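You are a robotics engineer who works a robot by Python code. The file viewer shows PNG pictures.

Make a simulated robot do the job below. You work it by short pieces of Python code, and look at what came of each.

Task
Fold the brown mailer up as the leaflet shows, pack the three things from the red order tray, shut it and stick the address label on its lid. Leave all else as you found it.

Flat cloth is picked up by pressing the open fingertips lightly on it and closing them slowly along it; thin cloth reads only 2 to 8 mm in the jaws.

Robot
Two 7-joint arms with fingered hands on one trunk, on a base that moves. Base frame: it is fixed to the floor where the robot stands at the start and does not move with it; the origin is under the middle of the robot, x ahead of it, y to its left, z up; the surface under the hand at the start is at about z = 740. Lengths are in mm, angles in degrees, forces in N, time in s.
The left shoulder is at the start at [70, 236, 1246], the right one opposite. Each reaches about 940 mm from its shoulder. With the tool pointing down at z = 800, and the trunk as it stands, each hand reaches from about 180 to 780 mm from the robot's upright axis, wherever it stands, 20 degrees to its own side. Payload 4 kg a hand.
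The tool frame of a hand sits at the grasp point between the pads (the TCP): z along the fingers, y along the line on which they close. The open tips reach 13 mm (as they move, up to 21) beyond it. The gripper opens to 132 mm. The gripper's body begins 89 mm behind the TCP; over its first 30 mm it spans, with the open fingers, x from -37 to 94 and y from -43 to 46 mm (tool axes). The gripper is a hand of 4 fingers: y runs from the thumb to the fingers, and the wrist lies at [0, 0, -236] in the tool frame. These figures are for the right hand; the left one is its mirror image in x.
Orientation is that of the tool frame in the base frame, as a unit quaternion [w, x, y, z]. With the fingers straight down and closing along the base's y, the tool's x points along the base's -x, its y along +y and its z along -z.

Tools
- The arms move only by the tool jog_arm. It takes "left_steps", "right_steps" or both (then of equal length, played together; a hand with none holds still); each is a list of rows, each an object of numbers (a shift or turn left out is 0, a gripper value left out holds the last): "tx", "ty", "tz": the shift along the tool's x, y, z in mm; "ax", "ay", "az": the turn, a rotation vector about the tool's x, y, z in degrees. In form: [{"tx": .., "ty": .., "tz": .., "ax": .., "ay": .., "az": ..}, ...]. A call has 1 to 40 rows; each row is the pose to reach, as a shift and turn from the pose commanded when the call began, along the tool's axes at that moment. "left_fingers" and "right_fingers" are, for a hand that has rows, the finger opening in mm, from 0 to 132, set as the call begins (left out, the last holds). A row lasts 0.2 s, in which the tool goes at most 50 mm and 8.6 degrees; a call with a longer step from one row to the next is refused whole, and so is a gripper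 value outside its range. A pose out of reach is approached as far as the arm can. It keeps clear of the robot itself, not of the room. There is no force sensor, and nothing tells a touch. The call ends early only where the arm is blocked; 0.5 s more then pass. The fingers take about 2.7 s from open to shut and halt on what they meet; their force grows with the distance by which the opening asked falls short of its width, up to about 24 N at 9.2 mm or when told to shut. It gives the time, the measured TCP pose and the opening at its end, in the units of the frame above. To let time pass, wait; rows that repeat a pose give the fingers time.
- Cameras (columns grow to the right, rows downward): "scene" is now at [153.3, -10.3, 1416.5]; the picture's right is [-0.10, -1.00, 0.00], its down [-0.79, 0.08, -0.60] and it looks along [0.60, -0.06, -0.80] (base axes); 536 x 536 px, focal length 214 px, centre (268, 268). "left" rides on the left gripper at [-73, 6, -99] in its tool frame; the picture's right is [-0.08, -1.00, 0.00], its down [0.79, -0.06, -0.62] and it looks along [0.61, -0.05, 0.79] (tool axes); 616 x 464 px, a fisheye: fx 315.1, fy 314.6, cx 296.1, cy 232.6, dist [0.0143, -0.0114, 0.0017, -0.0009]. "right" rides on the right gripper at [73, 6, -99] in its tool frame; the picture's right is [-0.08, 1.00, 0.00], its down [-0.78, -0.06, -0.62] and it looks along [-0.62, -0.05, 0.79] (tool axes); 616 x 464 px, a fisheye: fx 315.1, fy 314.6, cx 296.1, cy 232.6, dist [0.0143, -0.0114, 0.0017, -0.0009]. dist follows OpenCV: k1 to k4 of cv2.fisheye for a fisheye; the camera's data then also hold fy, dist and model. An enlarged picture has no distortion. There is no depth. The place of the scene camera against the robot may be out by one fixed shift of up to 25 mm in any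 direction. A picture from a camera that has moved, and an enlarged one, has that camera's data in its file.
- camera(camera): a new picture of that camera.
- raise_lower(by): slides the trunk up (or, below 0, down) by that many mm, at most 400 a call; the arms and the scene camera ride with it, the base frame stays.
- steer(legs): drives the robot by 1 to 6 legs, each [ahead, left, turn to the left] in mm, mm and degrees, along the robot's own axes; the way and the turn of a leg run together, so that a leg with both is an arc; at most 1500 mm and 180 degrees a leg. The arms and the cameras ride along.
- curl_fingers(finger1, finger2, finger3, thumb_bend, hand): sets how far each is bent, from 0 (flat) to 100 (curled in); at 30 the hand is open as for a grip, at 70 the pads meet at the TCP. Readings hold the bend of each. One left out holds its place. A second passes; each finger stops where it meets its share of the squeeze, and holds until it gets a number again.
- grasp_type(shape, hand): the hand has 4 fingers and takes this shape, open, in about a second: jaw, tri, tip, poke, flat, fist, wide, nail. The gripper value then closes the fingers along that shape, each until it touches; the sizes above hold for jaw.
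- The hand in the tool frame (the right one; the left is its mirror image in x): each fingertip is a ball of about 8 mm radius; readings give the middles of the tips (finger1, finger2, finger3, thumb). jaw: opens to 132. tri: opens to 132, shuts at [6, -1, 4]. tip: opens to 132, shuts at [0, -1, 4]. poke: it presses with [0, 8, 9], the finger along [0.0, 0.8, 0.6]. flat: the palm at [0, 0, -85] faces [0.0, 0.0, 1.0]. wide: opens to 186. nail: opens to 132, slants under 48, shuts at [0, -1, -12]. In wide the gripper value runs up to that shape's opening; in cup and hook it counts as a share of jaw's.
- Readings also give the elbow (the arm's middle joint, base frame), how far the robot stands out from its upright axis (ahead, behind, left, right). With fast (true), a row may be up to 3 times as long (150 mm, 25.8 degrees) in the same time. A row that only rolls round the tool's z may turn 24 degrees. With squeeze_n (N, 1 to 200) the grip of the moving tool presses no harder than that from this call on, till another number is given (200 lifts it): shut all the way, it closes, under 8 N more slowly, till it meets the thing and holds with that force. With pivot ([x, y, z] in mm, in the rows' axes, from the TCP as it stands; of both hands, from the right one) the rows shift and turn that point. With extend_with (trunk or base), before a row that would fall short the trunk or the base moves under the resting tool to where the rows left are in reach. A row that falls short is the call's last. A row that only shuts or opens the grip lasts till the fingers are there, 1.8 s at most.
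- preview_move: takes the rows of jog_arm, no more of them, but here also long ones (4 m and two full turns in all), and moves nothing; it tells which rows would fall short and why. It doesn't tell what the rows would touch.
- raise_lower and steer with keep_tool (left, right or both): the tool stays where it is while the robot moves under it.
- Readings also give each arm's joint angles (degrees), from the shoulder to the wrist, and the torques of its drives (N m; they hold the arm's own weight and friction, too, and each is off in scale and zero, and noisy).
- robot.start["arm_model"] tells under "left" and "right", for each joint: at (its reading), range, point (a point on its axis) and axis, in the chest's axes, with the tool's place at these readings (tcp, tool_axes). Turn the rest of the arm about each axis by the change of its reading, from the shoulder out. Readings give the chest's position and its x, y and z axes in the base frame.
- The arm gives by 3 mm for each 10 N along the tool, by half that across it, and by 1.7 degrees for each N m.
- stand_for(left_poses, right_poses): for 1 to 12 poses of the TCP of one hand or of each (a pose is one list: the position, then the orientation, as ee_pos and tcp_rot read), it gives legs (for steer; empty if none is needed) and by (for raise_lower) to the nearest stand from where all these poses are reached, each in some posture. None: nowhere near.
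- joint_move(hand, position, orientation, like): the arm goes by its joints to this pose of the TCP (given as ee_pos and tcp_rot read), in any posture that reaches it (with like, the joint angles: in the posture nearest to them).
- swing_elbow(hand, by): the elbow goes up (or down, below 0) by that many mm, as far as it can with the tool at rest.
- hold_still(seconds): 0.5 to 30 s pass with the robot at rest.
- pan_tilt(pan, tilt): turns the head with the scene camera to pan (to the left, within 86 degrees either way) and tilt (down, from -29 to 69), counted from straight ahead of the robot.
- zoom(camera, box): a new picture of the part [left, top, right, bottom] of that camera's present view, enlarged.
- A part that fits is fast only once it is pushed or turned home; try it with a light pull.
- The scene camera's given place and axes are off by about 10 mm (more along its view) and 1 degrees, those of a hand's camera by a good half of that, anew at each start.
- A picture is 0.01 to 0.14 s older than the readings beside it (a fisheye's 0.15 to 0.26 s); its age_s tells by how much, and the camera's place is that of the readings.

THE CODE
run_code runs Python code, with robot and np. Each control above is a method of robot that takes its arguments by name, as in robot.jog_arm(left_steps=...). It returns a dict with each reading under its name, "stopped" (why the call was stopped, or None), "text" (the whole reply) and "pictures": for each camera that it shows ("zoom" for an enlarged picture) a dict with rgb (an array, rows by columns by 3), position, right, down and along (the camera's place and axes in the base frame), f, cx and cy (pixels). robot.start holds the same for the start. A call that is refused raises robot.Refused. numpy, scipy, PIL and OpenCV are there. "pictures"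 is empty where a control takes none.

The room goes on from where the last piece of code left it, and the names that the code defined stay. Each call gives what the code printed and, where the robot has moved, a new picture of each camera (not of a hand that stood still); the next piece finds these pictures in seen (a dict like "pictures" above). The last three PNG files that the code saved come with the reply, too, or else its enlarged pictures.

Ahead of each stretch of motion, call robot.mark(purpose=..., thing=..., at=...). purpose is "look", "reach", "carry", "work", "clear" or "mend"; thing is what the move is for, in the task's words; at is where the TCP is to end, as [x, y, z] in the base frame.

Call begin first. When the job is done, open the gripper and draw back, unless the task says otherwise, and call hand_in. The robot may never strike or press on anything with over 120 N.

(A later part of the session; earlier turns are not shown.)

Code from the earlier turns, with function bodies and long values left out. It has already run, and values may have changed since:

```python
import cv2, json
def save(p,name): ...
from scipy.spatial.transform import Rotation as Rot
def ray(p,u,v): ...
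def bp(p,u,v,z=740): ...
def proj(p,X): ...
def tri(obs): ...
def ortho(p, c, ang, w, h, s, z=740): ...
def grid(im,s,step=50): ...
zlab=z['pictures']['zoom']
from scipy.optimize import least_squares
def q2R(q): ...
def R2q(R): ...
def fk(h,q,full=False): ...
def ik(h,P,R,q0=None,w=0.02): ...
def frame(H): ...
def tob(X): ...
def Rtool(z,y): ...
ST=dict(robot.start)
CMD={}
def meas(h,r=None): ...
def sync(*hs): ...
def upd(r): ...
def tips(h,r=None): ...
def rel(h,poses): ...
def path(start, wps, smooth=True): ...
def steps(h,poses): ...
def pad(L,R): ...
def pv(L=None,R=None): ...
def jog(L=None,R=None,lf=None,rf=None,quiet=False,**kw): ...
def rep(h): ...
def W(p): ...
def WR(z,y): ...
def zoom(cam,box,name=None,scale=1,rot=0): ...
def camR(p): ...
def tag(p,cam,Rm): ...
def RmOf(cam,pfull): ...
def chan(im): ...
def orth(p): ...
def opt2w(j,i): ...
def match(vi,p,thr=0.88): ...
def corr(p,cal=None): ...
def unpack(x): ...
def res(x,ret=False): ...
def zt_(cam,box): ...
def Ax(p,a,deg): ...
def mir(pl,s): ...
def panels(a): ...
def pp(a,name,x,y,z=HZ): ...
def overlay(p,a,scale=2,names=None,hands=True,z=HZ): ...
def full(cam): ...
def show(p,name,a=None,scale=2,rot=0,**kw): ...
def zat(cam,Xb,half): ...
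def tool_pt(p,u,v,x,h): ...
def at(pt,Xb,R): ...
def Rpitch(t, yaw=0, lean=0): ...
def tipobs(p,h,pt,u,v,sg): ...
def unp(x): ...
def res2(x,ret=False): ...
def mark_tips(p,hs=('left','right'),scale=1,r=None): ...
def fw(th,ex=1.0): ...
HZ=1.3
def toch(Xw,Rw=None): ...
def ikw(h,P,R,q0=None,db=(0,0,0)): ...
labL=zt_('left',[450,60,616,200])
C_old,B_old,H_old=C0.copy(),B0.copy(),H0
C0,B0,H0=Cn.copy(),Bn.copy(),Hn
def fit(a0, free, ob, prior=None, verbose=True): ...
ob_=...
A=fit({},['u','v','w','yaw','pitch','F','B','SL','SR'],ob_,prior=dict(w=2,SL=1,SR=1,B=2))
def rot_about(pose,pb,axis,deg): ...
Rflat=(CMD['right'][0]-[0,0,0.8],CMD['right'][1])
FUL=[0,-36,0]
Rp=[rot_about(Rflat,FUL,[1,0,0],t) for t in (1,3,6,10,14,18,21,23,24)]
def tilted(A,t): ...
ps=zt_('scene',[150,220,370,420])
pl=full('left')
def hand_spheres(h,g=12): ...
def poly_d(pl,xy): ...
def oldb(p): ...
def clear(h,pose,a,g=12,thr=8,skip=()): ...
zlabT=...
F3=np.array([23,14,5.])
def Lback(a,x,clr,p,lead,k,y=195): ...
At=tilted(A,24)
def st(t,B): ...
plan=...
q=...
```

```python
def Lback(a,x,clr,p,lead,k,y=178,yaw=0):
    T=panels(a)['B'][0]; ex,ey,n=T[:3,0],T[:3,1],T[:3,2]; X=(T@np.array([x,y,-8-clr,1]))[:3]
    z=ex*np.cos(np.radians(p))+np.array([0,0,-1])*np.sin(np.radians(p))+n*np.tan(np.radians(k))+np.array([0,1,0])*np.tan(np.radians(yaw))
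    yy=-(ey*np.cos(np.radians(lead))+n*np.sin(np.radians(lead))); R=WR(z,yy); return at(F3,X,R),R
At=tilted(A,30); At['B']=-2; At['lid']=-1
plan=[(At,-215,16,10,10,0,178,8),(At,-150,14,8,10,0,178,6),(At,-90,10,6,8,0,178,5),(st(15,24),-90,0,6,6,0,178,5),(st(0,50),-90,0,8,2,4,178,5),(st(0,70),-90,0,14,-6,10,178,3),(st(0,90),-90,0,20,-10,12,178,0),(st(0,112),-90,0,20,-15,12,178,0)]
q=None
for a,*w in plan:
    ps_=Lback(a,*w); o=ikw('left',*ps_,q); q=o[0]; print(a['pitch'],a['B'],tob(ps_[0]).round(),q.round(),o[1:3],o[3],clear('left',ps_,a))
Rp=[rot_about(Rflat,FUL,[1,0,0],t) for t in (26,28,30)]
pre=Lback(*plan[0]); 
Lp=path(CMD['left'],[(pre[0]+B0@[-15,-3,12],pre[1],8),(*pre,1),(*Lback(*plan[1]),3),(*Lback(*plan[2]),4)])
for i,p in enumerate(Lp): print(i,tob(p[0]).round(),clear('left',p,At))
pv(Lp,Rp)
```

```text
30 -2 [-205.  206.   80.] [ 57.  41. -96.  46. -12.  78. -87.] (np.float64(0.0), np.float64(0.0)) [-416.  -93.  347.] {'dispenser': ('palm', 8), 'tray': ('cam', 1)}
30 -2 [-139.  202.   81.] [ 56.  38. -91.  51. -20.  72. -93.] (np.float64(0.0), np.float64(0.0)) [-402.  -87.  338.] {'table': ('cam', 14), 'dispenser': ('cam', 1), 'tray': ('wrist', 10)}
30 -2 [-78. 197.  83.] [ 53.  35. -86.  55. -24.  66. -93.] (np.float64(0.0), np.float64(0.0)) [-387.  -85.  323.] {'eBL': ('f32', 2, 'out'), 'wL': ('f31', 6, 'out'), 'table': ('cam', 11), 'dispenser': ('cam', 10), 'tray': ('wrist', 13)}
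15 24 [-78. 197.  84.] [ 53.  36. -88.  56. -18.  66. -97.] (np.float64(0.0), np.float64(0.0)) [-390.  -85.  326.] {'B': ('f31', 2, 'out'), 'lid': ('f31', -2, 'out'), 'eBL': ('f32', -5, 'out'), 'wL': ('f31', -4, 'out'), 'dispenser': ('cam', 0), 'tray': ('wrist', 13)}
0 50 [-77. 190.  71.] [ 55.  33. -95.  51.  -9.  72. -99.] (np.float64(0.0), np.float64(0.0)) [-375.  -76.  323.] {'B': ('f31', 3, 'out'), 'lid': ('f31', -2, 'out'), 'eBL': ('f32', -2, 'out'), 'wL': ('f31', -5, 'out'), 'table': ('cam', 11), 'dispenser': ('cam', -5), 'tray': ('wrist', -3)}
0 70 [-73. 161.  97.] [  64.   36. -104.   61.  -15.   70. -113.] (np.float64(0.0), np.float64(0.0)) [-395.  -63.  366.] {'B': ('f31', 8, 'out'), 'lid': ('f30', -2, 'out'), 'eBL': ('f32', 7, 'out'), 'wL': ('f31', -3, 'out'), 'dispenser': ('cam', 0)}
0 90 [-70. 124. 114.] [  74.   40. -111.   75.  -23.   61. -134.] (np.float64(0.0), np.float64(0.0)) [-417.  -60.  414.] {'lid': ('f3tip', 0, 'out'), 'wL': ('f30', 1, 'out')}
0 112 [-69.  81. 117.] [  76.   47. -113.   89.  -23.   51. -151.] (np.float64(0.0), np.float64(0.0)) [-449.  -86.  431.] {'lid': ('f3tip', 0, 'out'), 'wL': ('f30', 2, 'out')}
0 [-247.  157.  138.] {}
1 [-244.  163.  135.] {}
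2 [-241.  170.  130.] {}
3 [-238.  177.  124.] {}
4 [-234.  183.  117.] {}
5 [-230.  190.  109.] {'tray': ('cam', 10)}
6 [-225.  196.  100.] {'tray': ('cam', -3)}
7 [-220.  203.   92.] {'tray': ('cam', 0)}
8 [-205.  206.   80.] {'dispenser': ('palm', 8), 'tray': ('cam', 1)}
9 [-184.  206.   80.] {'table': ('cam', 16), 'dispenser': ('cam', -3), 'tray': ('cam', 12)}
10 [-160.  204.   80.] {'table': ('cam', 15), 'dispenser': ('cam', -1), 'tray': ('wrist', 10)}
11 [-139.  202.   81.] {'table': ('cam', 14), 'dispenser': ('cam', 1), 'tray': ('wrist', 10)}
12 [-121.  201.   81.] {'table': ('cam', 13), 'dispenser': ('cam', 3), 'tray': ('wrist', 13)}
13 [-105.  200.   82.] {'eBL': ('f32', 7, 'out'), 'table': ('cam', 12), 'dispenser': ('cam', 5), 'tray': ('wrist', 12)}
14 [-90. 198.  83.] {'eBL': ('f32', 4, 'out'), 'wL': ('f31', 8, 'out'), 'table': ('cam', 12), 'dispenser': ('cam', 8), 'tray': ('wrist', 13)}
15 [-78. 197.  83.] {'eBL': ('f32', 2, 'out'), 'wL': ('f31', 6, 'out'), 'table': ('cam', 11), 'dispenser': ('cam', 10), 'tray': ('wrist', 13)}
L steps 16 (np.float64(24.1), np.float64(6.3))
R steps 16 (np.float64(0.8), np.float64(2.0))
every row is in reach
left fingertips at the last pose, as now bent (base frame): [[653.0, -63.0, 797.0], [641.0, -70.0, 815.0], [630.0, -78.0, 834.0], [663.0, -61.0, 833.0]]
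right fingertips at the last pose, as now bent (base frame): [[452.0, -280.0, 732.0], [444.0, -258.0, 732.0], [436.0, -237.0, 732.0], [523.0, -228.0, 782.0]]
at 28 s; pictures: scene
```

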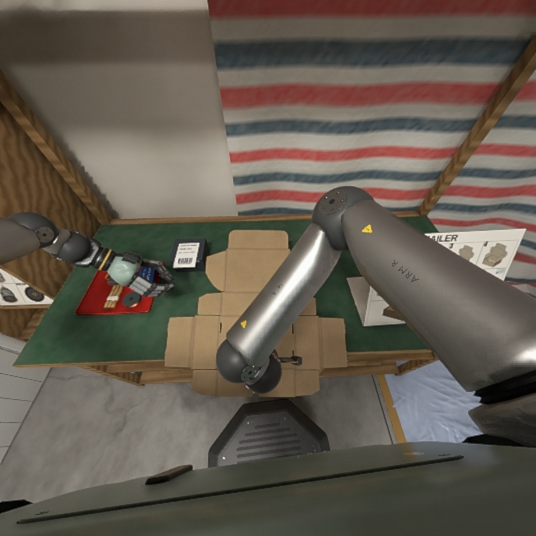

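```python
F1L=np.array([-23,14,5.])
def Lback(a,x,clr,p,lead,k,y=172,yaw=0):
    T=panels(a)['B'][0]; ex,ey,n=T[:3,0],T[:3,1],T[:3,2]; X=(T@np.array([x,y,-8-clr,1]))[:3]
    z=ex*np.cos(np.radians(p))+np.array([0,0,-1])*np.sin(np.radians(p))+n*np.tan(np.radians(k))+np.array([0,1,0])*np.tan(np.radians(yaw))
    yy=(ey*np.cos(np.radians(lead))+n*np.sin(np.radians(lead))); R=WR(z,yy); return at(F1L,X,R),R
plan=[(At,-215,18,8,0,0,190,6),(At,-150,16,6,0,0,190,5),(At,-88,13,5,0,0,190,4),(st(15,26),-88,0,4,0,0,190,3),(st(0,52),-88,0,6,0,5,190,2),(st(0,70),-88,0,14,0,12,190,2),(st(0,90),-88,0,20,0,12,190,0),(st(0,112),-88,0,20,0,12,190,0)]
q=np.array([56,40,-96,46,-12,78,100.])
for a,*w in plan:
    ps_=Lback(a,*w); o=ikw('left',*ps_,q); q=o[0]; print(a['pitch'],a['B'],tob(ps_[0]).round(),q.round(),o[1:3],o[3],clear('left',ps_,a))
pre=Lback(*plan[0]); 
Lp=path(CMD['left'],[(pre[0]+B0@[-18,-22,22],pre[1],19),(*pre,2),(*Lback(*plan[1]),3),(*Lback(*plan[2]),4)])
for i,p in enumerate(Lp): print(i,tob(p[0]).round(),clear('left',p,At))
r=pv(Lp,Rp)
```

```text
30 -2 [-204.  191.   66.] [ 56.  37. -95.  39. -22.  83.  92.] (np.float64(0.0), np.float64(0.0)) [-397.  -85.  335.] {'dispenser': ('f32', 12), 'tray': ('wrist', -7)}
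30 -2 [-138.  187.   67.] [ 53.  35. -87.  45. -34.  76.  83.] (np.float64(0.0), np.float64(0.0)) [-386.  -83.  325.] {'dispenser': ('f32', 19), 'tray': ('wrist', -10)}
30 -2 [-76. 183.  70.] [ 50.  32. -80.  50. -38.  68.  81.] (np.float64(0.0), np.float64(0.0)) [-372.  -83.  310.] {'eBL': ('palm', 0, 'out'), 'wL': ('f12', 0, 'out'), 'tray': ('wrist', -6)}
15 26 [-76. 182.  75.] [ 51.  32. -83.  49. -36.  70.  70.] (np.float64(0.0), np.float64(0.0)) [-371.  -80.  313.] {'lid': ('f11', -3, 'out'), 'eBL': ('palm', 0, 'out'), 'wL': ('f12', -10, 'out'), 'tray': ('wrist', -6)}
0 52 [-75. 178.  60.] [ 54.  27. -95.  41. -20.  81.  70.] (np.float64(0.0), np.float64(0.0)) [-345.  -64.  313.] {'lid': ('f11', -2, 'out'), 'eBL': ('palm', 8, 'out'), 'wL': ('f12', -3, 'out'), 'table': ('palm', 13), 'dispenser': ('wrist', 7), 'tray': ('wrist', -25)}
0 70 [-76. 156.  85.] [  63.   30. -100.   50.  -37.   76.   40.] (np.float64(0.0), np.float64(0.0)) [-364.  -48.  354.] {'lid': ('f11', 0, 'out'), 'wL': ('f11', 0, 'out'), 'dispenser': ('wrist', 8)}
0 90 [-76. 124. 104.] [ 66.  39. -96.  69. -47.  59.  18.] (np.float64(0.0), np.float64(0.0)) [-408.  -65.  384.] {'lid': ('f1tip', 0, 'out'), 'wL': ('f11', 2, 'out')}
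0 112 [-74.  84. 109.] [ 62.  47. -90.  84. -47.  47.  -0.] (np.float64(0.0), np.float64(0.0)) [-445. -101.  384.] {'lid': ('f1tip', 0, 'out'), 'wL': ('f11', 5, 'out')}
0 [-250.  150.  140.] {}
1 [-250.  150.  139.] {}
2 [-249.  150.  139.] {}
3 [-249.  151.  138.] {}
4 [-248.  151.  136.] {}
5 [-247.  151.  134.] {}
6 [-246.  152.  132.] {}
7 [-245.  153.  130.] {}
8 [-244.  153.  128.] {}
9 [-242.  154.  125.] {}
10 [-241.  155.  122.] {}
11 [-239.  156.  118.] {}
12 [-237.  158.  115.] {}
13 [-235.  159.  111.] {}
14 [-233.  161.  107.] {}
15 [-230.  163.  102.] {}
16 [-228.  165.   98.] {'tray': ('palm', 18)}
17 [-225.  167.   93.] {'tray': ('sidebox', 10)}
18 [-222.  169.   88.] {'tray': ('sidebox', 1)}
19 [-215.  179.   75.] {'tray': ('sidebox', -11)}
20 [-204.  191.   66.] {'dispenser': ('f32', 12), 'tray': ('wrist', -7)}
21 [-186.  193.   66.] {'dispenser': ('f32', 11), 'tray': ('wrist', -9)}
22 [-161.  190.   67.] {'dispenser': ('f32', 15), 'tray': ('wrist', -10)}
23 [-138.  187.   67.] {'dispenser': ('f32', 19), 'tray': ('wrist', -10)}
24 [-120.  186.   68.] {'wL': ('f11', 7, 'out'), 'tray': ('wrist', -8)}
25 [-104.  185.   68.] {'wL': ('f12', 4, 'out'), 'tray': ('wrist', -8)}
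26 [-89. 184.  69.] {'wL': ('f12', 2, 'out'), 'tray': ('wrist', -5)}
27 [-76. 183.  70.] {'eBL': ('palm', 0, 'out'), 'wL': ('f12', 0, 'out'), 'tray': ('wrist', -6)}
L steps 28 (np.float64(25.6), np.float64(8.1))
R steps 28 (np.float64(0.8), np.float64(2.0))
every row is in reach
left fingertips at the last pose, as now bent (base frame): [[642.0, -76.0, 837.0], [651.0, -70.0, 817.0], [660.0, -64.0, 797.0], [626.0, -77.0, 803.0]]
right fingertips at the last pose, as now bent (base frame): [[452.0, -280.0, 732.0], [444.0, -258.0, 732.0], [436.0, -237.0, 732.0], [523.0, -228.0, 782.0]]
at 28 s; pictures: scene
```

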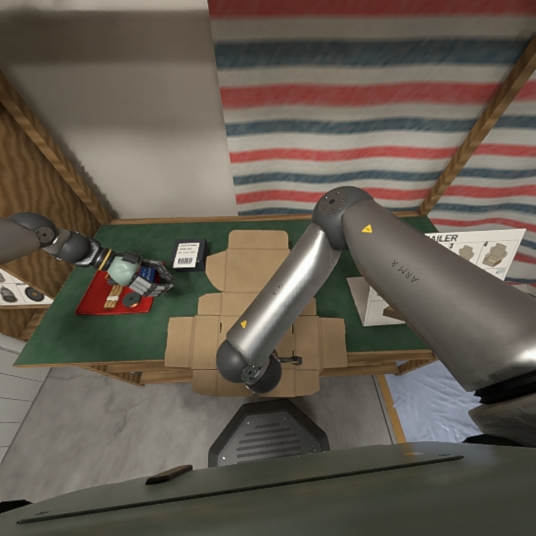

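```python
plan=[(At,-205,22,22,0,0,200,10),(At,-160,20,20,0,0,200,10),(At,-118,16,18,0,0,200,10),(st(21,20),-118,0,16,0,0,200,9),(st(10,42),-116,0,16,0,3,200,7),(st(0,62),-112,0,18,0,10,198,4),(st(0,75),-108,0,20,0,12,195,2),(st(0,90),-104,0,22,0,12,190,0),(st(0,112),-100,0,22,0,12,190,0)]
q=np.array([56,40,-96,46,-12,78,100.])
for a,*w in plan:
    ps_=Lback(a,*w); o=ikw('left',*ps_,q); q=o[0]; print(a['pitch'],a['B'],tob(ps_[0]).round(),q.round(),o[1:3],o[3],clear('left',ps_,a))
pre=Lback(*plan[0]); 
Lp=path(CMD['left'],[(pre[0]+B0@[-12,-10,10],pre[1],18),(*pre,1),(*Lback(*plan[1]),2),(*Lback(*plan[2]),3)])
for i,p in enumerate(Lp): print(i,tob(p[0]).round(),clear('left',p,At))
print(steps('left',Lp))
```

```text
30 -2 [-199.  200.   70.] [ 57.  45. -83.  57. -43.  56.  82.] (np.float64(0.0), np.float64(0.0)) [-437. -106.  361.] {'dispenser': ('f32', 7), 'tray': ('sidebox', 19)}
30 -2 [-153.  197.   71.] [ 52.  44. -77.  62. -42.  51.  84.] (np.float64(0.0), np.float64(0.0)) [-432. -112.  344.] {'dispenser': ('f32', 12)}
30 -2 [-111.  194.   74.] [ 48.  42. -72.  66. -41.  47.  85.] (np.float64(0.0), np.float64(0.0)) [-423. -116.  328.] {'wL': ('f12', -8, 'out')}
21 20 [-111.  186.   95.] [ 49.  45. -73.  70. -39.  49.  75.] (np.float64(0.0), np.float64(0.0)) [-434. -122.  336.] {'lid': ('f1tip', 6, 'out'), 'eBL': ('th2', 2, 'out'), 'wL': ('f11', -10, 'in')}
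10 42 [-109.  182.   91.] [ 54.  42. -80.  63. -40.  56.  62.] (np.float64(0.0), np.float64(0.0)) [-420. -100.  342.] {'lid': ('f1tip', 4, 'out'), 'wL': ('f12', -10, 'in')}
0 62 [-102.  172.   83.] [ 62.  34. -97.  52. -40.  71.  48.] (np.float64(0.0), np.float64(0.0)) [-381.  -57.  359.] {'lid': ('f1tip', 1, 'out'), 'wL': ('f12', -4, 'out'), 'dispenser': ('sidebox', 12)}
0 75 [-97. 151.  96.] [  67.   35. -100.   58.  -44.   68.   33.] (np.float64(0.0), np.float64(0.0)) [-391.  -53.  380.] {'lid': ('f1tip', 0, 'out'), 'wL': ('f11', 0, 'out')}
0 90 [-92. 125. 104.] [ 68.  40. -98.  69. -48.  59.  17.] (np.float64(0.0), np.float64(0.0)) [-413.  -65.  393.] {'lid': ('f1tip', 0, 'out'), 'wL': ('f10', 0, 'out')}
0 112 [-86.  84. 109.] [ 64.  48. -91.  85. -48.  47.  -1.] (np.float64(0.0), np.float64(0.0)) [-449. -102.  392.] {'lid': ('f1tip', 0, 'out'), 'wL': ('f10', 1, 'out')}
0 [-250.  150.  140.] {}
1 [-250.  150.  139.] {}
2 [-249.  151.  138.] {}
3 [-248.  152.  136.] {}
4 [-247.  153.  135.] {}
5 [-246.  154.  132.] {}
6 [-245.  156.  130.] {}
7 [-243.  158.  126.] {}
8 [-241.  160.  123.] {}
9 [-239.  162.  119.] {}
10 [-236.  165.  115.] {}
11 [-233.  168.  111.] {}
12 [-230.  171.  106.] {}
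13 [-227.  174.  102.] {}
14 [-224.  178.   96.] {}
15 [-220.  182.   91.] {}
16 [-216.  186.   85.] {}
17 [-211.  190.   80.] {'dispenser': ('f32', 17)}
18 [-199.  200.   70.] {'dispenser': ('f32', 7), 'tray': ('sidebox', 19)}
19 [-177.  200.   70.] {'dispenser': ('f32', 8)}
20 [-153.  197.   71.] {'dispenser': ('f32', 12)}
21 [-136.  196.   72.] {'wL': ('f11', 3, 'out'), 'dispenser': ('f32', 15)}
22 [-122.  195.   73.] {'wL': ('f12', -4, 'out'), 'dispenser': ('f32', 17)}
23 [-111.  194.   74.] {'wL': ('f12', -8, 'out')}
(np.float64(24.2), np.float64(8.6))
at 28 s; pictures: none, as the robot has not moved
```

```python
plan[0]=(At,-200,20,22,0,0,182,10); plan[1]=(At,-158,19,20,0,0,186,10); plan[2]=(At,-120,18,17,0,0,194,10)
pre=Lback(*plan[0])
Lp=path(CMD['left'],[(pre[0]+B0@[-12,-6,12],pre[1],19),(*pre,1),(*Lback(*plan[1]),2),(*Lback(*plan[2]),3)])
for i,p in enumerate(Lp[14:]): print(i,tob(p[0]).round(),clear('left',p,At))
Rp=path(CMD['right'],[(*rot_about(Rflat,FUL,[1,0,0],30),8)])
print(steps('left',Lp))
robot.mark(purpose='reach',thing='underside of the back wall and lid of the brown mailer',at=Lp[-1][0].tolist())
r=jog(Lp,Rp)
ps=zt_('scene',[120,200,370,420]); pl=full('left'); show(ps,'a.png',At); show(pl,'b.png',At)
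```

```text
0 [-224.  167.   98.] {}
1 [-220.  169.   93.] {}
2 [-216.  172.   87.] {}
3 [-212.  174.   81.] {}
4 [-207.  177.   75.] {}
5 [-195.  183.   63.] {'tray': ('sidebox', 14)}
6 [-174.  185.   64.] {}
7 [-152.  184.   65.] {}
8 [-136.  186.   66.] {'wL': ('f11', 4, 'out')}
9 [-123.  187.   68.] {'wL': ('f12', -2, 'out')}
10 [-113.  189.   69.] {'wL': ('f12', -4, 'out')}
(np.float64(22.0), np.float64(8.2))
left tcp [-112.2  190.9   70.4] err [0.3 1.6 1.2] rot err [-0.2  0.1 -0. ] open 12.0 q [41, 36, -50, 58, -65, 38, 66] 
    tips [[-99.7, 193.2, 94.3], [-107.2, 203.5, 75.4], [-114.3, 214.4, 57.3], [-109.2, 178.4, 62.8]] bend [66.0, 66.0, 66.0, 66.0]
right tcp [ 29.2 -27.4  21.4] err [-0.8 -0.4  1. ] rot err [-0.4 -0.  -0.2] open 80.3 q [86, -18, -133, 118, -81, -41, 60] 
    tips [[52.0, -66.9, -6.6], [29.1, -66.3, -6.7], [6.6, -66.9, -7.3], [30.3, 17.6, 43.5]] bend [46.0, 46.0, 46.0, 46.0]
at 34 s; pictures: scene, right, left, a.png, b.png
```

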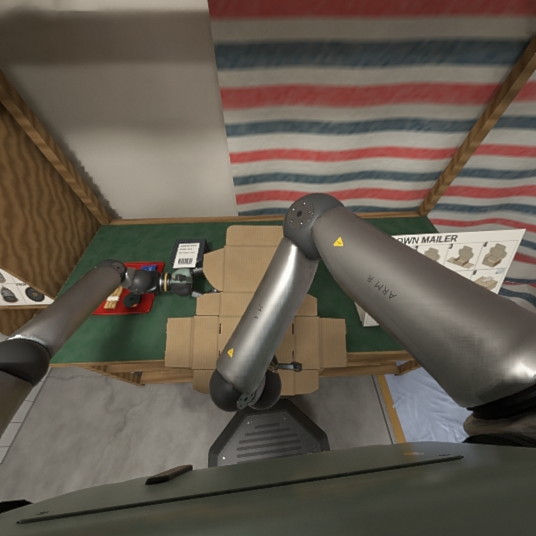

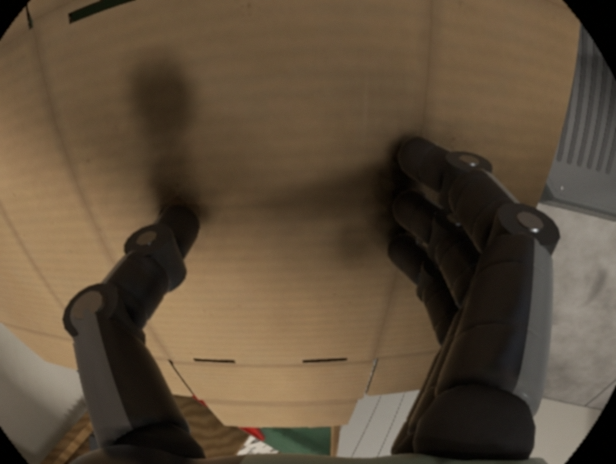

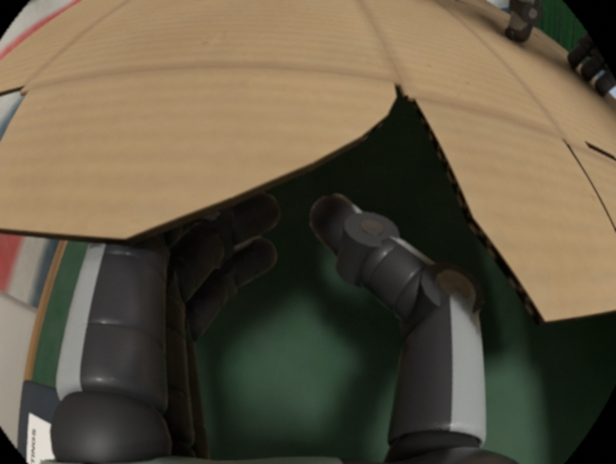

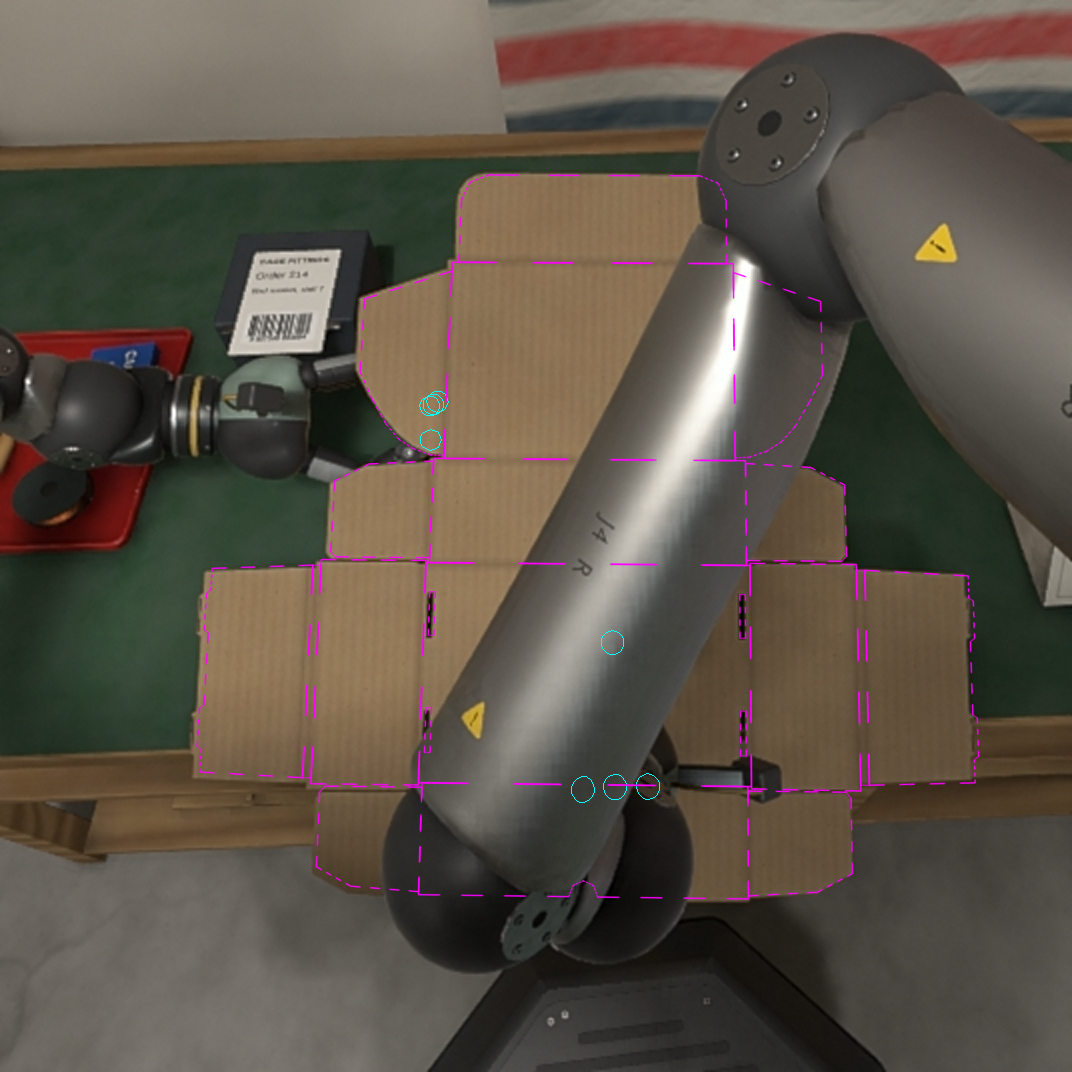

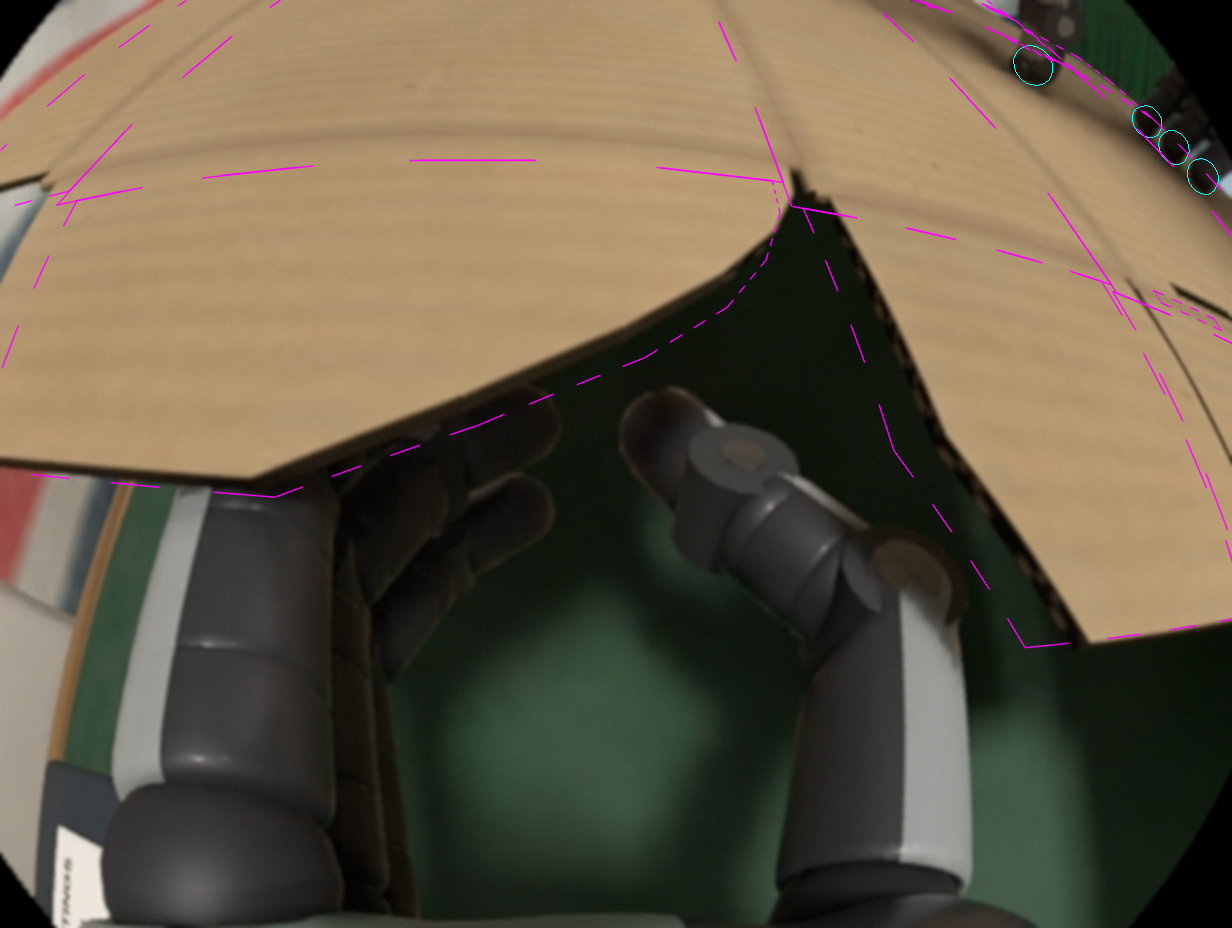

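```python
seq=[(27,8,3),(21,22,3),(10,43,4),(0,62,4)]
Lw=[(*Lback(st(27,6),-120,6,16,0,0,196,10),2),(*Lback(*plan[3]),3),(*Lback(*plan[4]),4),(*Lback(*plan[5]),4)]
Lp=path(CMD['left'],Lw)
def Rrock(t,dz): 
    p=rot_about(Rflat,FUL,[1,0,0],t); return (p[0]+p[1][:,2]*dz,p[1])
Rp=path(CMD['right'],[(*Rrock(27,0.3),2),(*Rrock(21,0.8),3),(*Rrock(10,1.3),4),(*Rrock(-1,1.3),4)])
pv(Lp,Rp)
robot.mark(purpose='work',thing='fold up the back wall of the brown mailer',at=Lp[-1][0].tolist())
r=jog(Lp,Rp); print(r['left_fingertips'],r['right_fingertips'])
ps=zt_('scene',[120,200,370,420]); pl=full('left'); a=st(0,62); show(ps,'a.png',a); show(pl,'b.png',a)
```

```text
L steps 13 (np.float64(9.0), np.float64(3.8))
R steps 13 (np.float64(1.2), np.float64(2.8))
every row is in reach
left fingertips at the last pose, as now bent (base frame): [[607.0, -62.0, 846.0], [626.0, -55.0, 835.0], [645.0, -48.0, 824.0], [611.0, -50.0, 811.0]]
right fingertips at the last pose, as now bent (base frame): [[453.0, -280.0, 747.0], [444.0, -258.0, 747.0], [436.0, -237.0, 747.0], [536.0, -223.0, 748.0]]
left tcp [-103.1  173.    83.7] err [-0.6  1.4  0.6] rot err [-0.1  0.  -0.2] open 11.9 q [62, 29, -91, 42, -61, 71, 29] 
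    tips [[-95.2, 157.9, 104.4], [-94.7, 178.5, 94.1], [-94.3, 198.5, 84.4], [-103.6, 165.7, 70.7]] bend [67.0, 66.0, 66.0, 66.0]
right tcp [ 31.  -15.3  17.7] err [1.  2.5 6.1] rot err [ 0.7 -0.  -0.3] open 80.2 q [90, 4, -124, 111, -57, -12, 17] 
    tips [[53.6, -63.6, 13.0], [30.8, -64.8, 13.1], [7.3, -62.6, 12.4], [30.7, 34.2, 14.2]] bend [46.0, 45.0, 46.0, 46.0]
[[-23.0, 12.9, 4.9], [0.0, 13.6, 4.9], [22.3, 14.5, 4.8], [-0.3, -14.5, 3.5]] [[22.8, 48.1, 4.9], [0.0, 49.4, 4.8], [-23.5, 47.4, 5.5], [-0.5, -49.5, 3.3]]
at 37 s; pictures: scene, right, left, a.png, b.png
```

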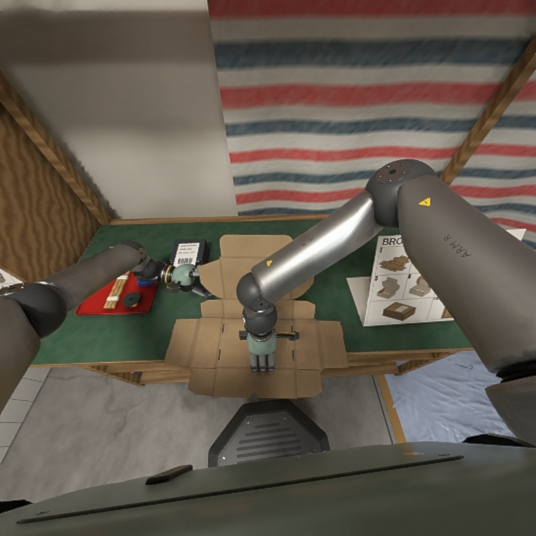

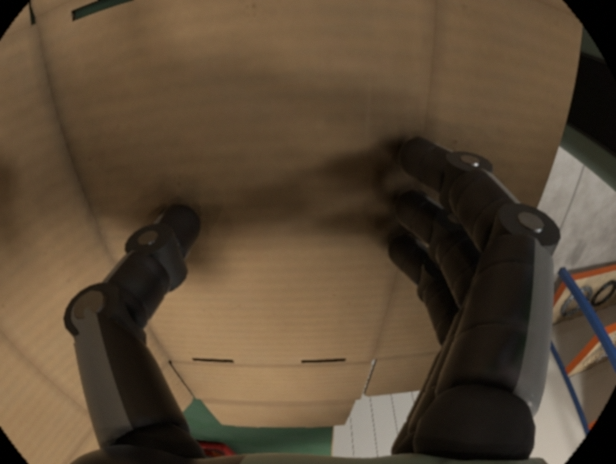

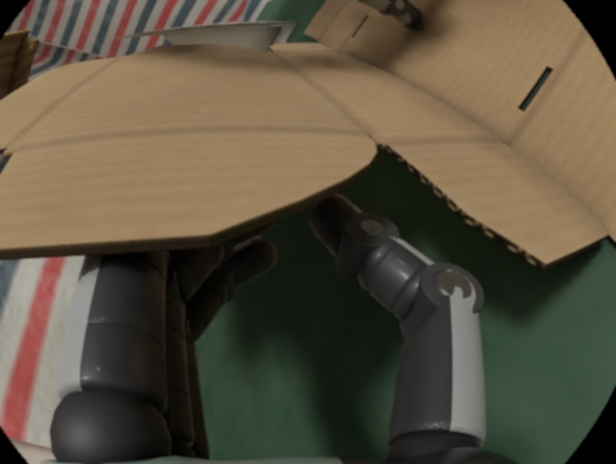

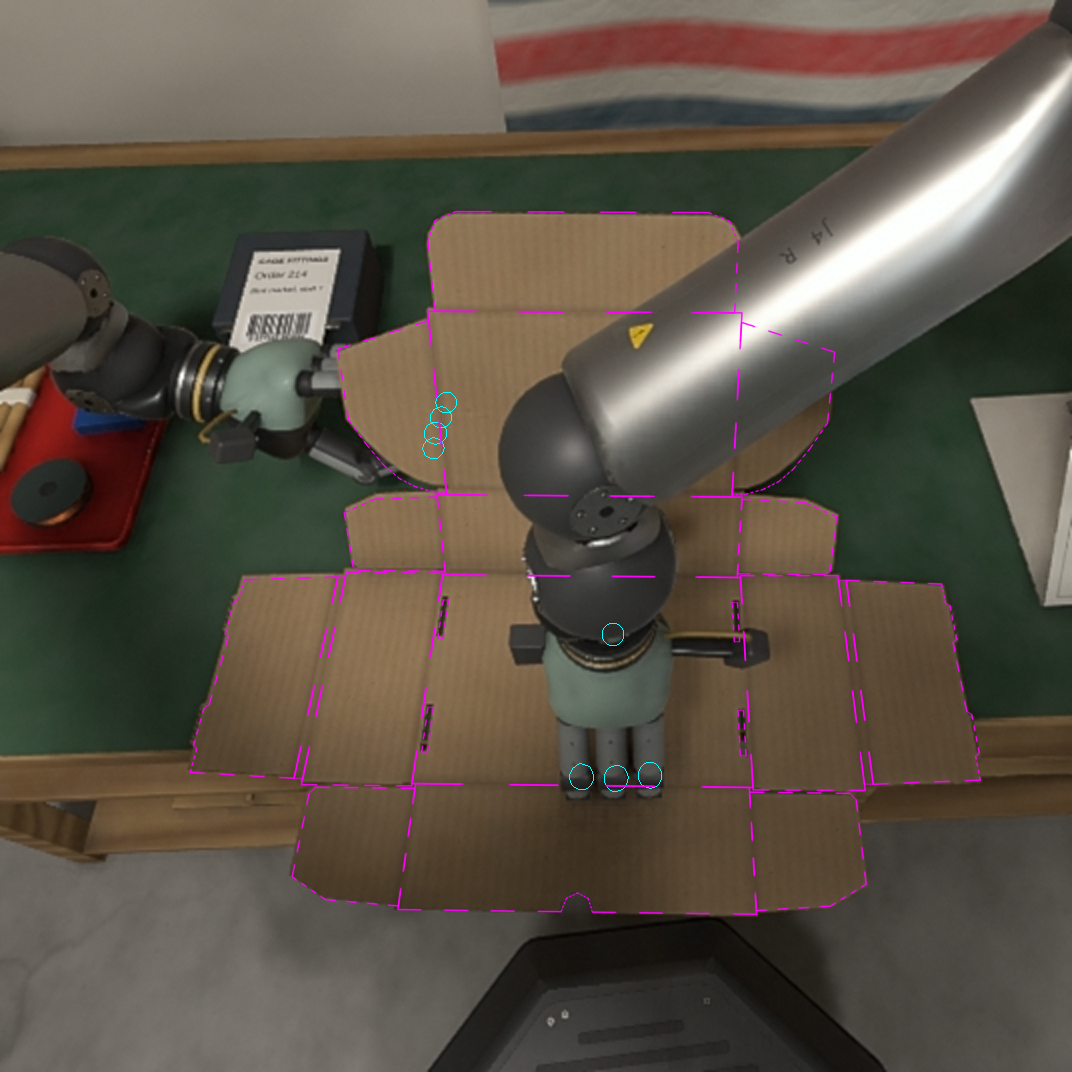

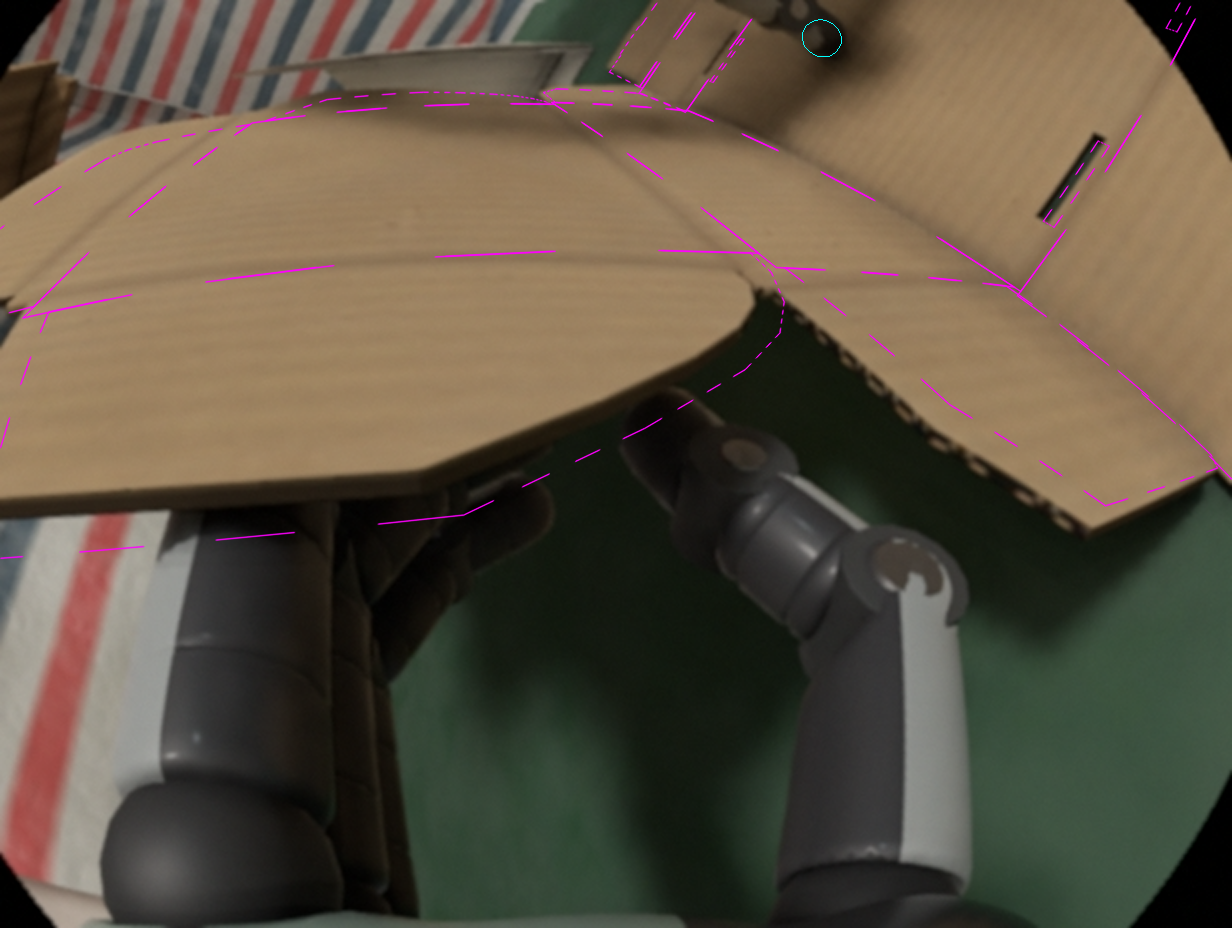

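```python
Lw=[(*Lback(*plan[6]),3),(*Lback(*plan[7]),3),(*Lback(st(0,96),-102,0,22,0,12,190,0),2)]
Lp=path(CMD['left'],Lw)
Rp=[Rrock(-1,0.3)]
robot.mark(purpose='work',thing='fold up the back wall of the brown mailer',at=Lp[-1][0].tolist())
r=jog(Lp,Rp); print(r['left_fingertips'],r['left_joint torques'])
pl96=full('left'); a=st(0,96); show(pl96,'a.png',a)
Lp=path(CMD['left'],[(*Lback(st(0,84),-105,0,22,0,12,190,0),2),(*Lback(st(0,72),-106,0,22,0,12,190,0),2)])
r=jog(Lp); print(r['left_fingertips'],r['left_joint torques'])
ps=zt_('scene',[120,200,370,420]); pl=full('left'); a=st(0,80); show(ps,'b.png',a); show(pl,'c.png',a)
```

```text
left tcp [-90.3 114.3 108. ] err [-0.8  0.1  0.9] rot err [ 0.3  0.1 -0.2] open 12.0 q [65, 42, -90, 73, -55, 53, 8] 
    tips [[-88.4, 89.1, 116.6], [-81.4, 110.2, 118.5], [-74.2, 131.0, 121.8], [-92.3, 116.2, 93.3]] bend [66.0, 66.0, 66.0, 66.0]
right tcp [ 30.9 -15.7  17.4] err [0.9 2.  4.8] rot err [ 0.4  0.  -0.1] open 79.8 q [90, 5, -124, 110, -57, -11, 17] 
    tips [[53.6, -63.9, 13.0], [30.2, -64.4, 13.3], [7.3, -63.1, 12.4], [30.8, 33.6, 13.3]] bend [46.0, 46.0, 46.0, 46.0]
[[-22.3, 13.9, 4.7], [0.0, 13.6, 4.9], [22.3, 14.5, 4.8], [-0.3, -14.5, 3.5]] [19.89, 2.57, 8.08, 1.95, 0.16, 0.92, -0.12]
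left tcp [-95.5 155.4  91.1] err [-0.   0.6  2.4] rot err [ 0.2  0.2 -0.2] open 11.6 q [67, 29, -97, 48, -62, 69, 20] 
    tips [[-89.7, 135.8, 107.6], [-86.0, 157.3, 101.8], [-82.4, 178.5, 95.8], [-97.7, 150.9, 77.1]] bend [67.0, 66.0, 66.0, 66.0]
[[-22.6, 12.5, 5.1], [0.0, 13.6, 4.9], [22.3, 14.5, 4.8], [-0.3, -14.5, 3.5]] [22.81, 2.68, 7.1, 1.12, -0.08, 1.07, -0.21]
at 41 s; pictures: scene, left, a.png, b.png, c.png
```

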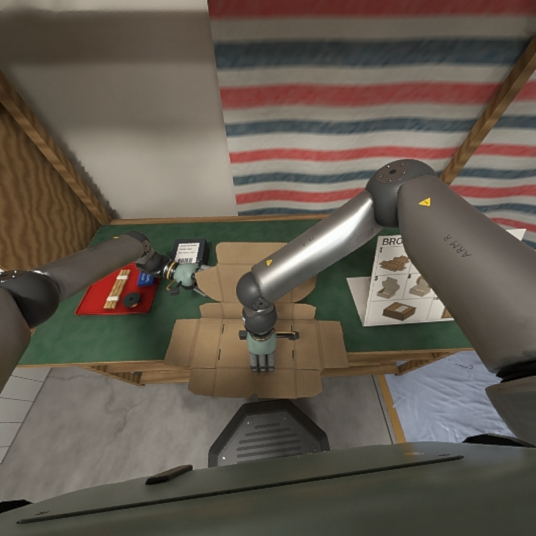

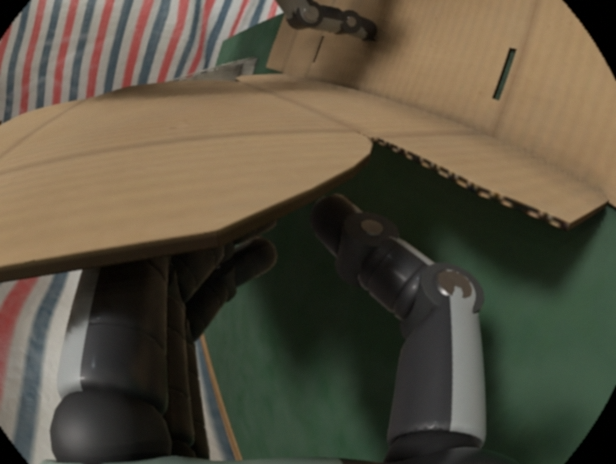

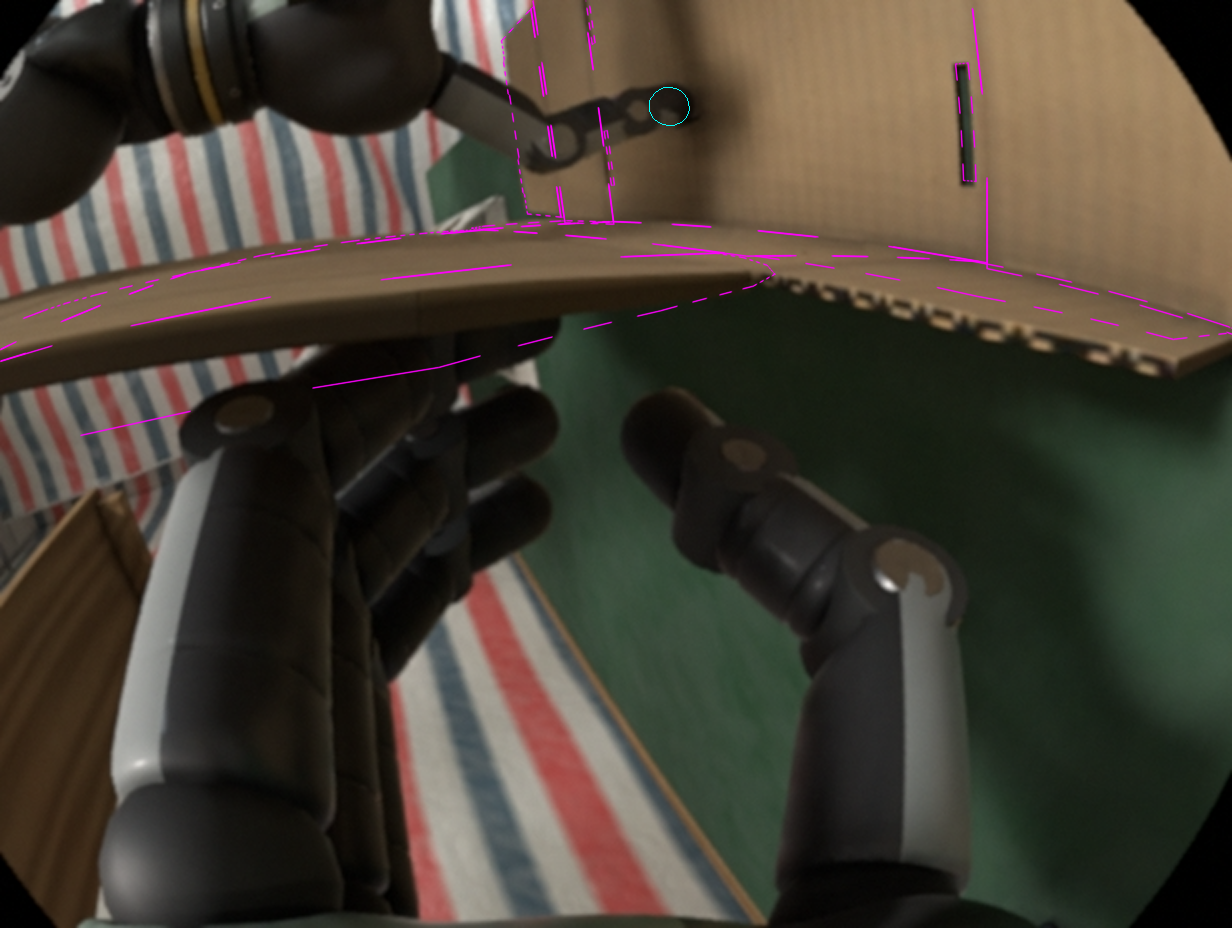

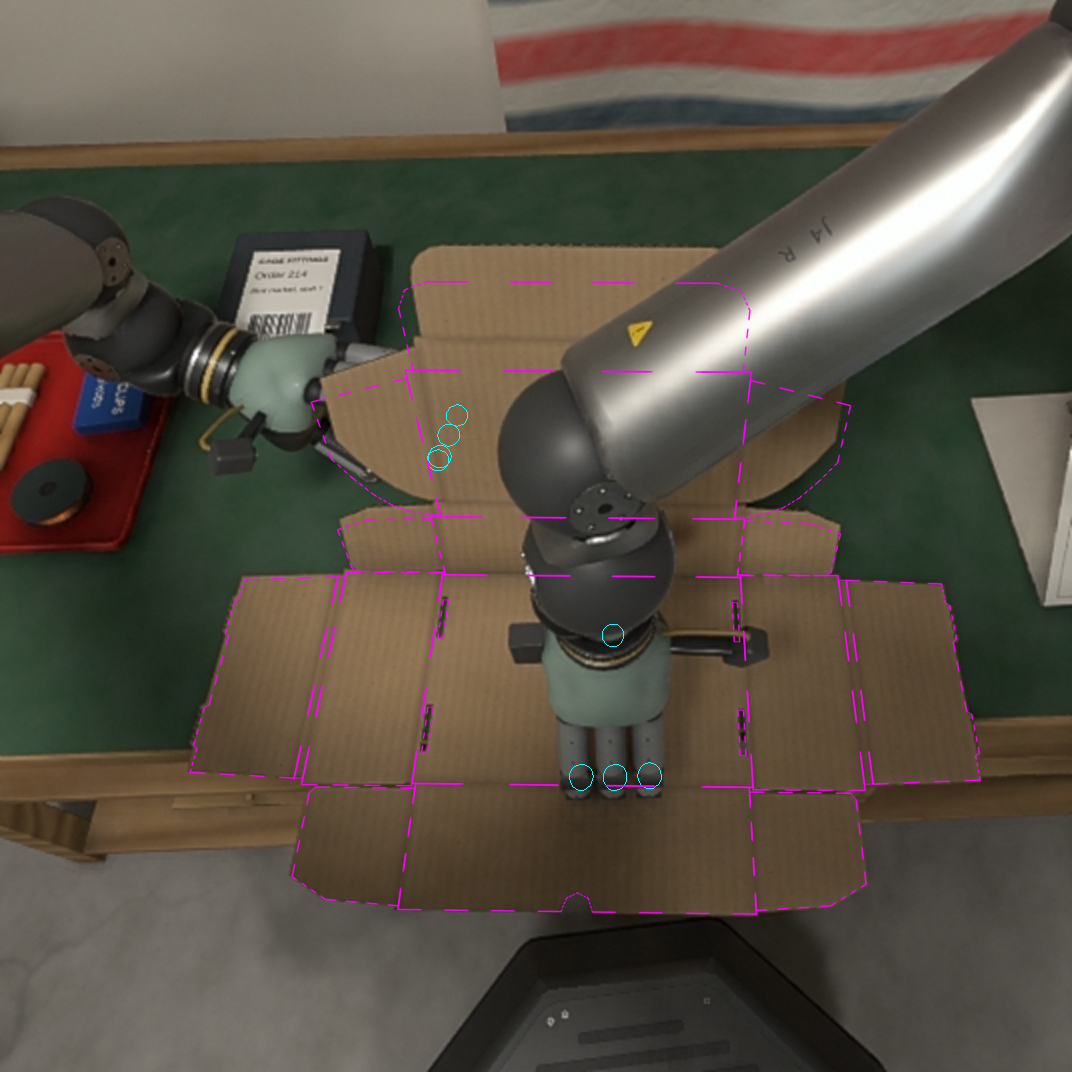

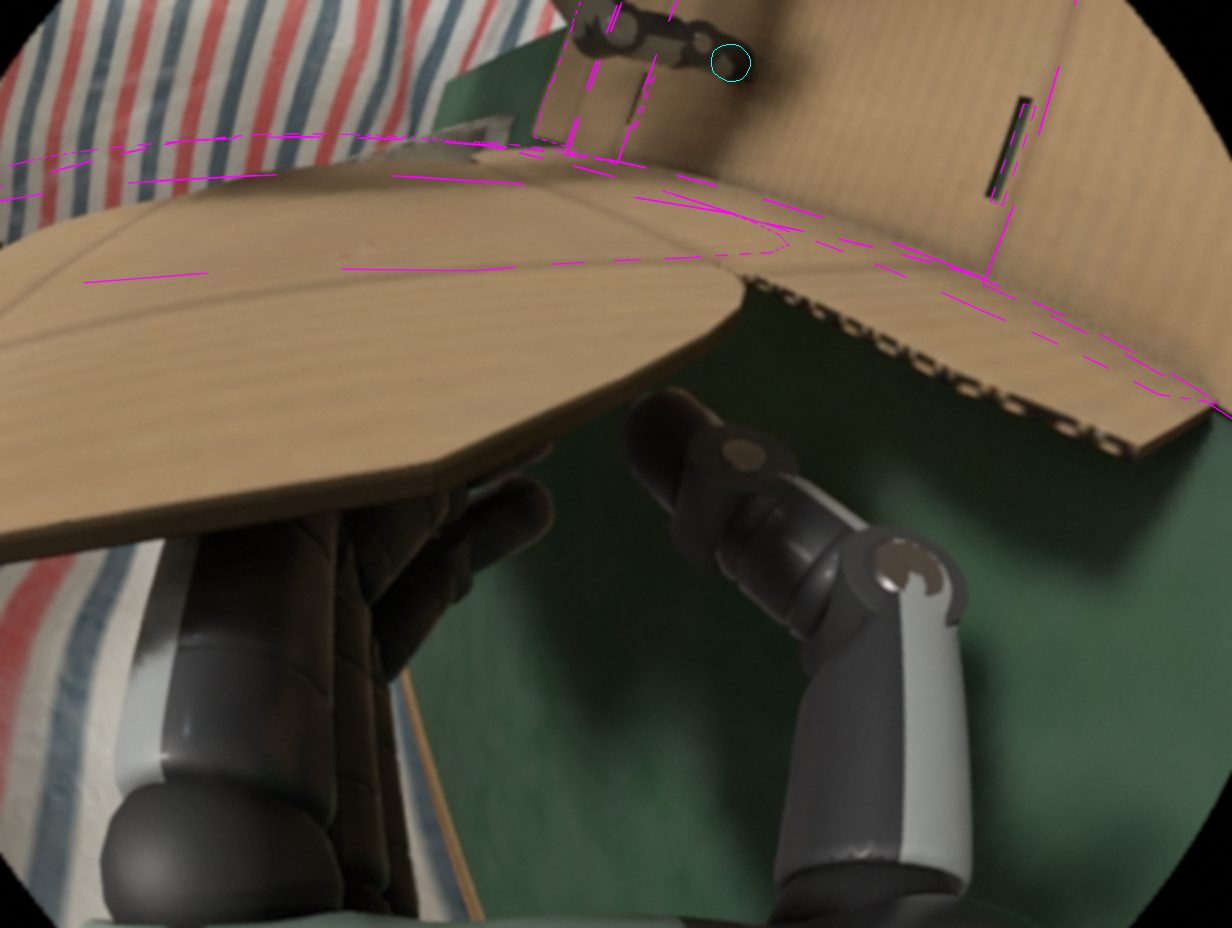

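```python
ps_=Lback(st(0,55),-108,0,24,0,8,180,6); print(tob(ps_[0]),clear('left',ps_,st(0,66)))
Lp=path(CMD['left'],[(*ps_,3)])
robot.mark(purpose='look',thing='spring-back of the back wall of the brown mailer',at=Lp[-1][0].tolist())
r=jog(Lp); print(r['left_fingertips'],r['left_joint torques'])
ps=zt_('scene',[120,200,370,420]); pl=full('left'); a=st(0,60); show(ps,'b.png',a); show(pl,'c.png',a)
```

```text
[-102.58892603  169.30931263   59.34130538] {}
left tcp [-102.9  170.7   60.5] err [-0.3  1.4  1.2] rot err [-0.1  0.3 -0.1] open 11.6 q [53, 34, -72, 52, -65, 50, 39] 
    tips [[-90.8, 159.3, 80.9], [-94.1, 178.3, 69.0], [-97.4, 196.9, 57.2], [-104.1, 161.8, 48.6]] bend [67.0, 66.0, 66.0, 66.0]
[[-22.6, 12.5, 5.1], [0.0, 13.6, 4.9], [22.3, 14.5, 4.8], [-0.3, -14.5, 3.5]] [21.86, 4.01, 7.14, 2.7, 0.24, 1.18, -0.17]
at 42 s; pictures: scene, left, b.png, c.png
```

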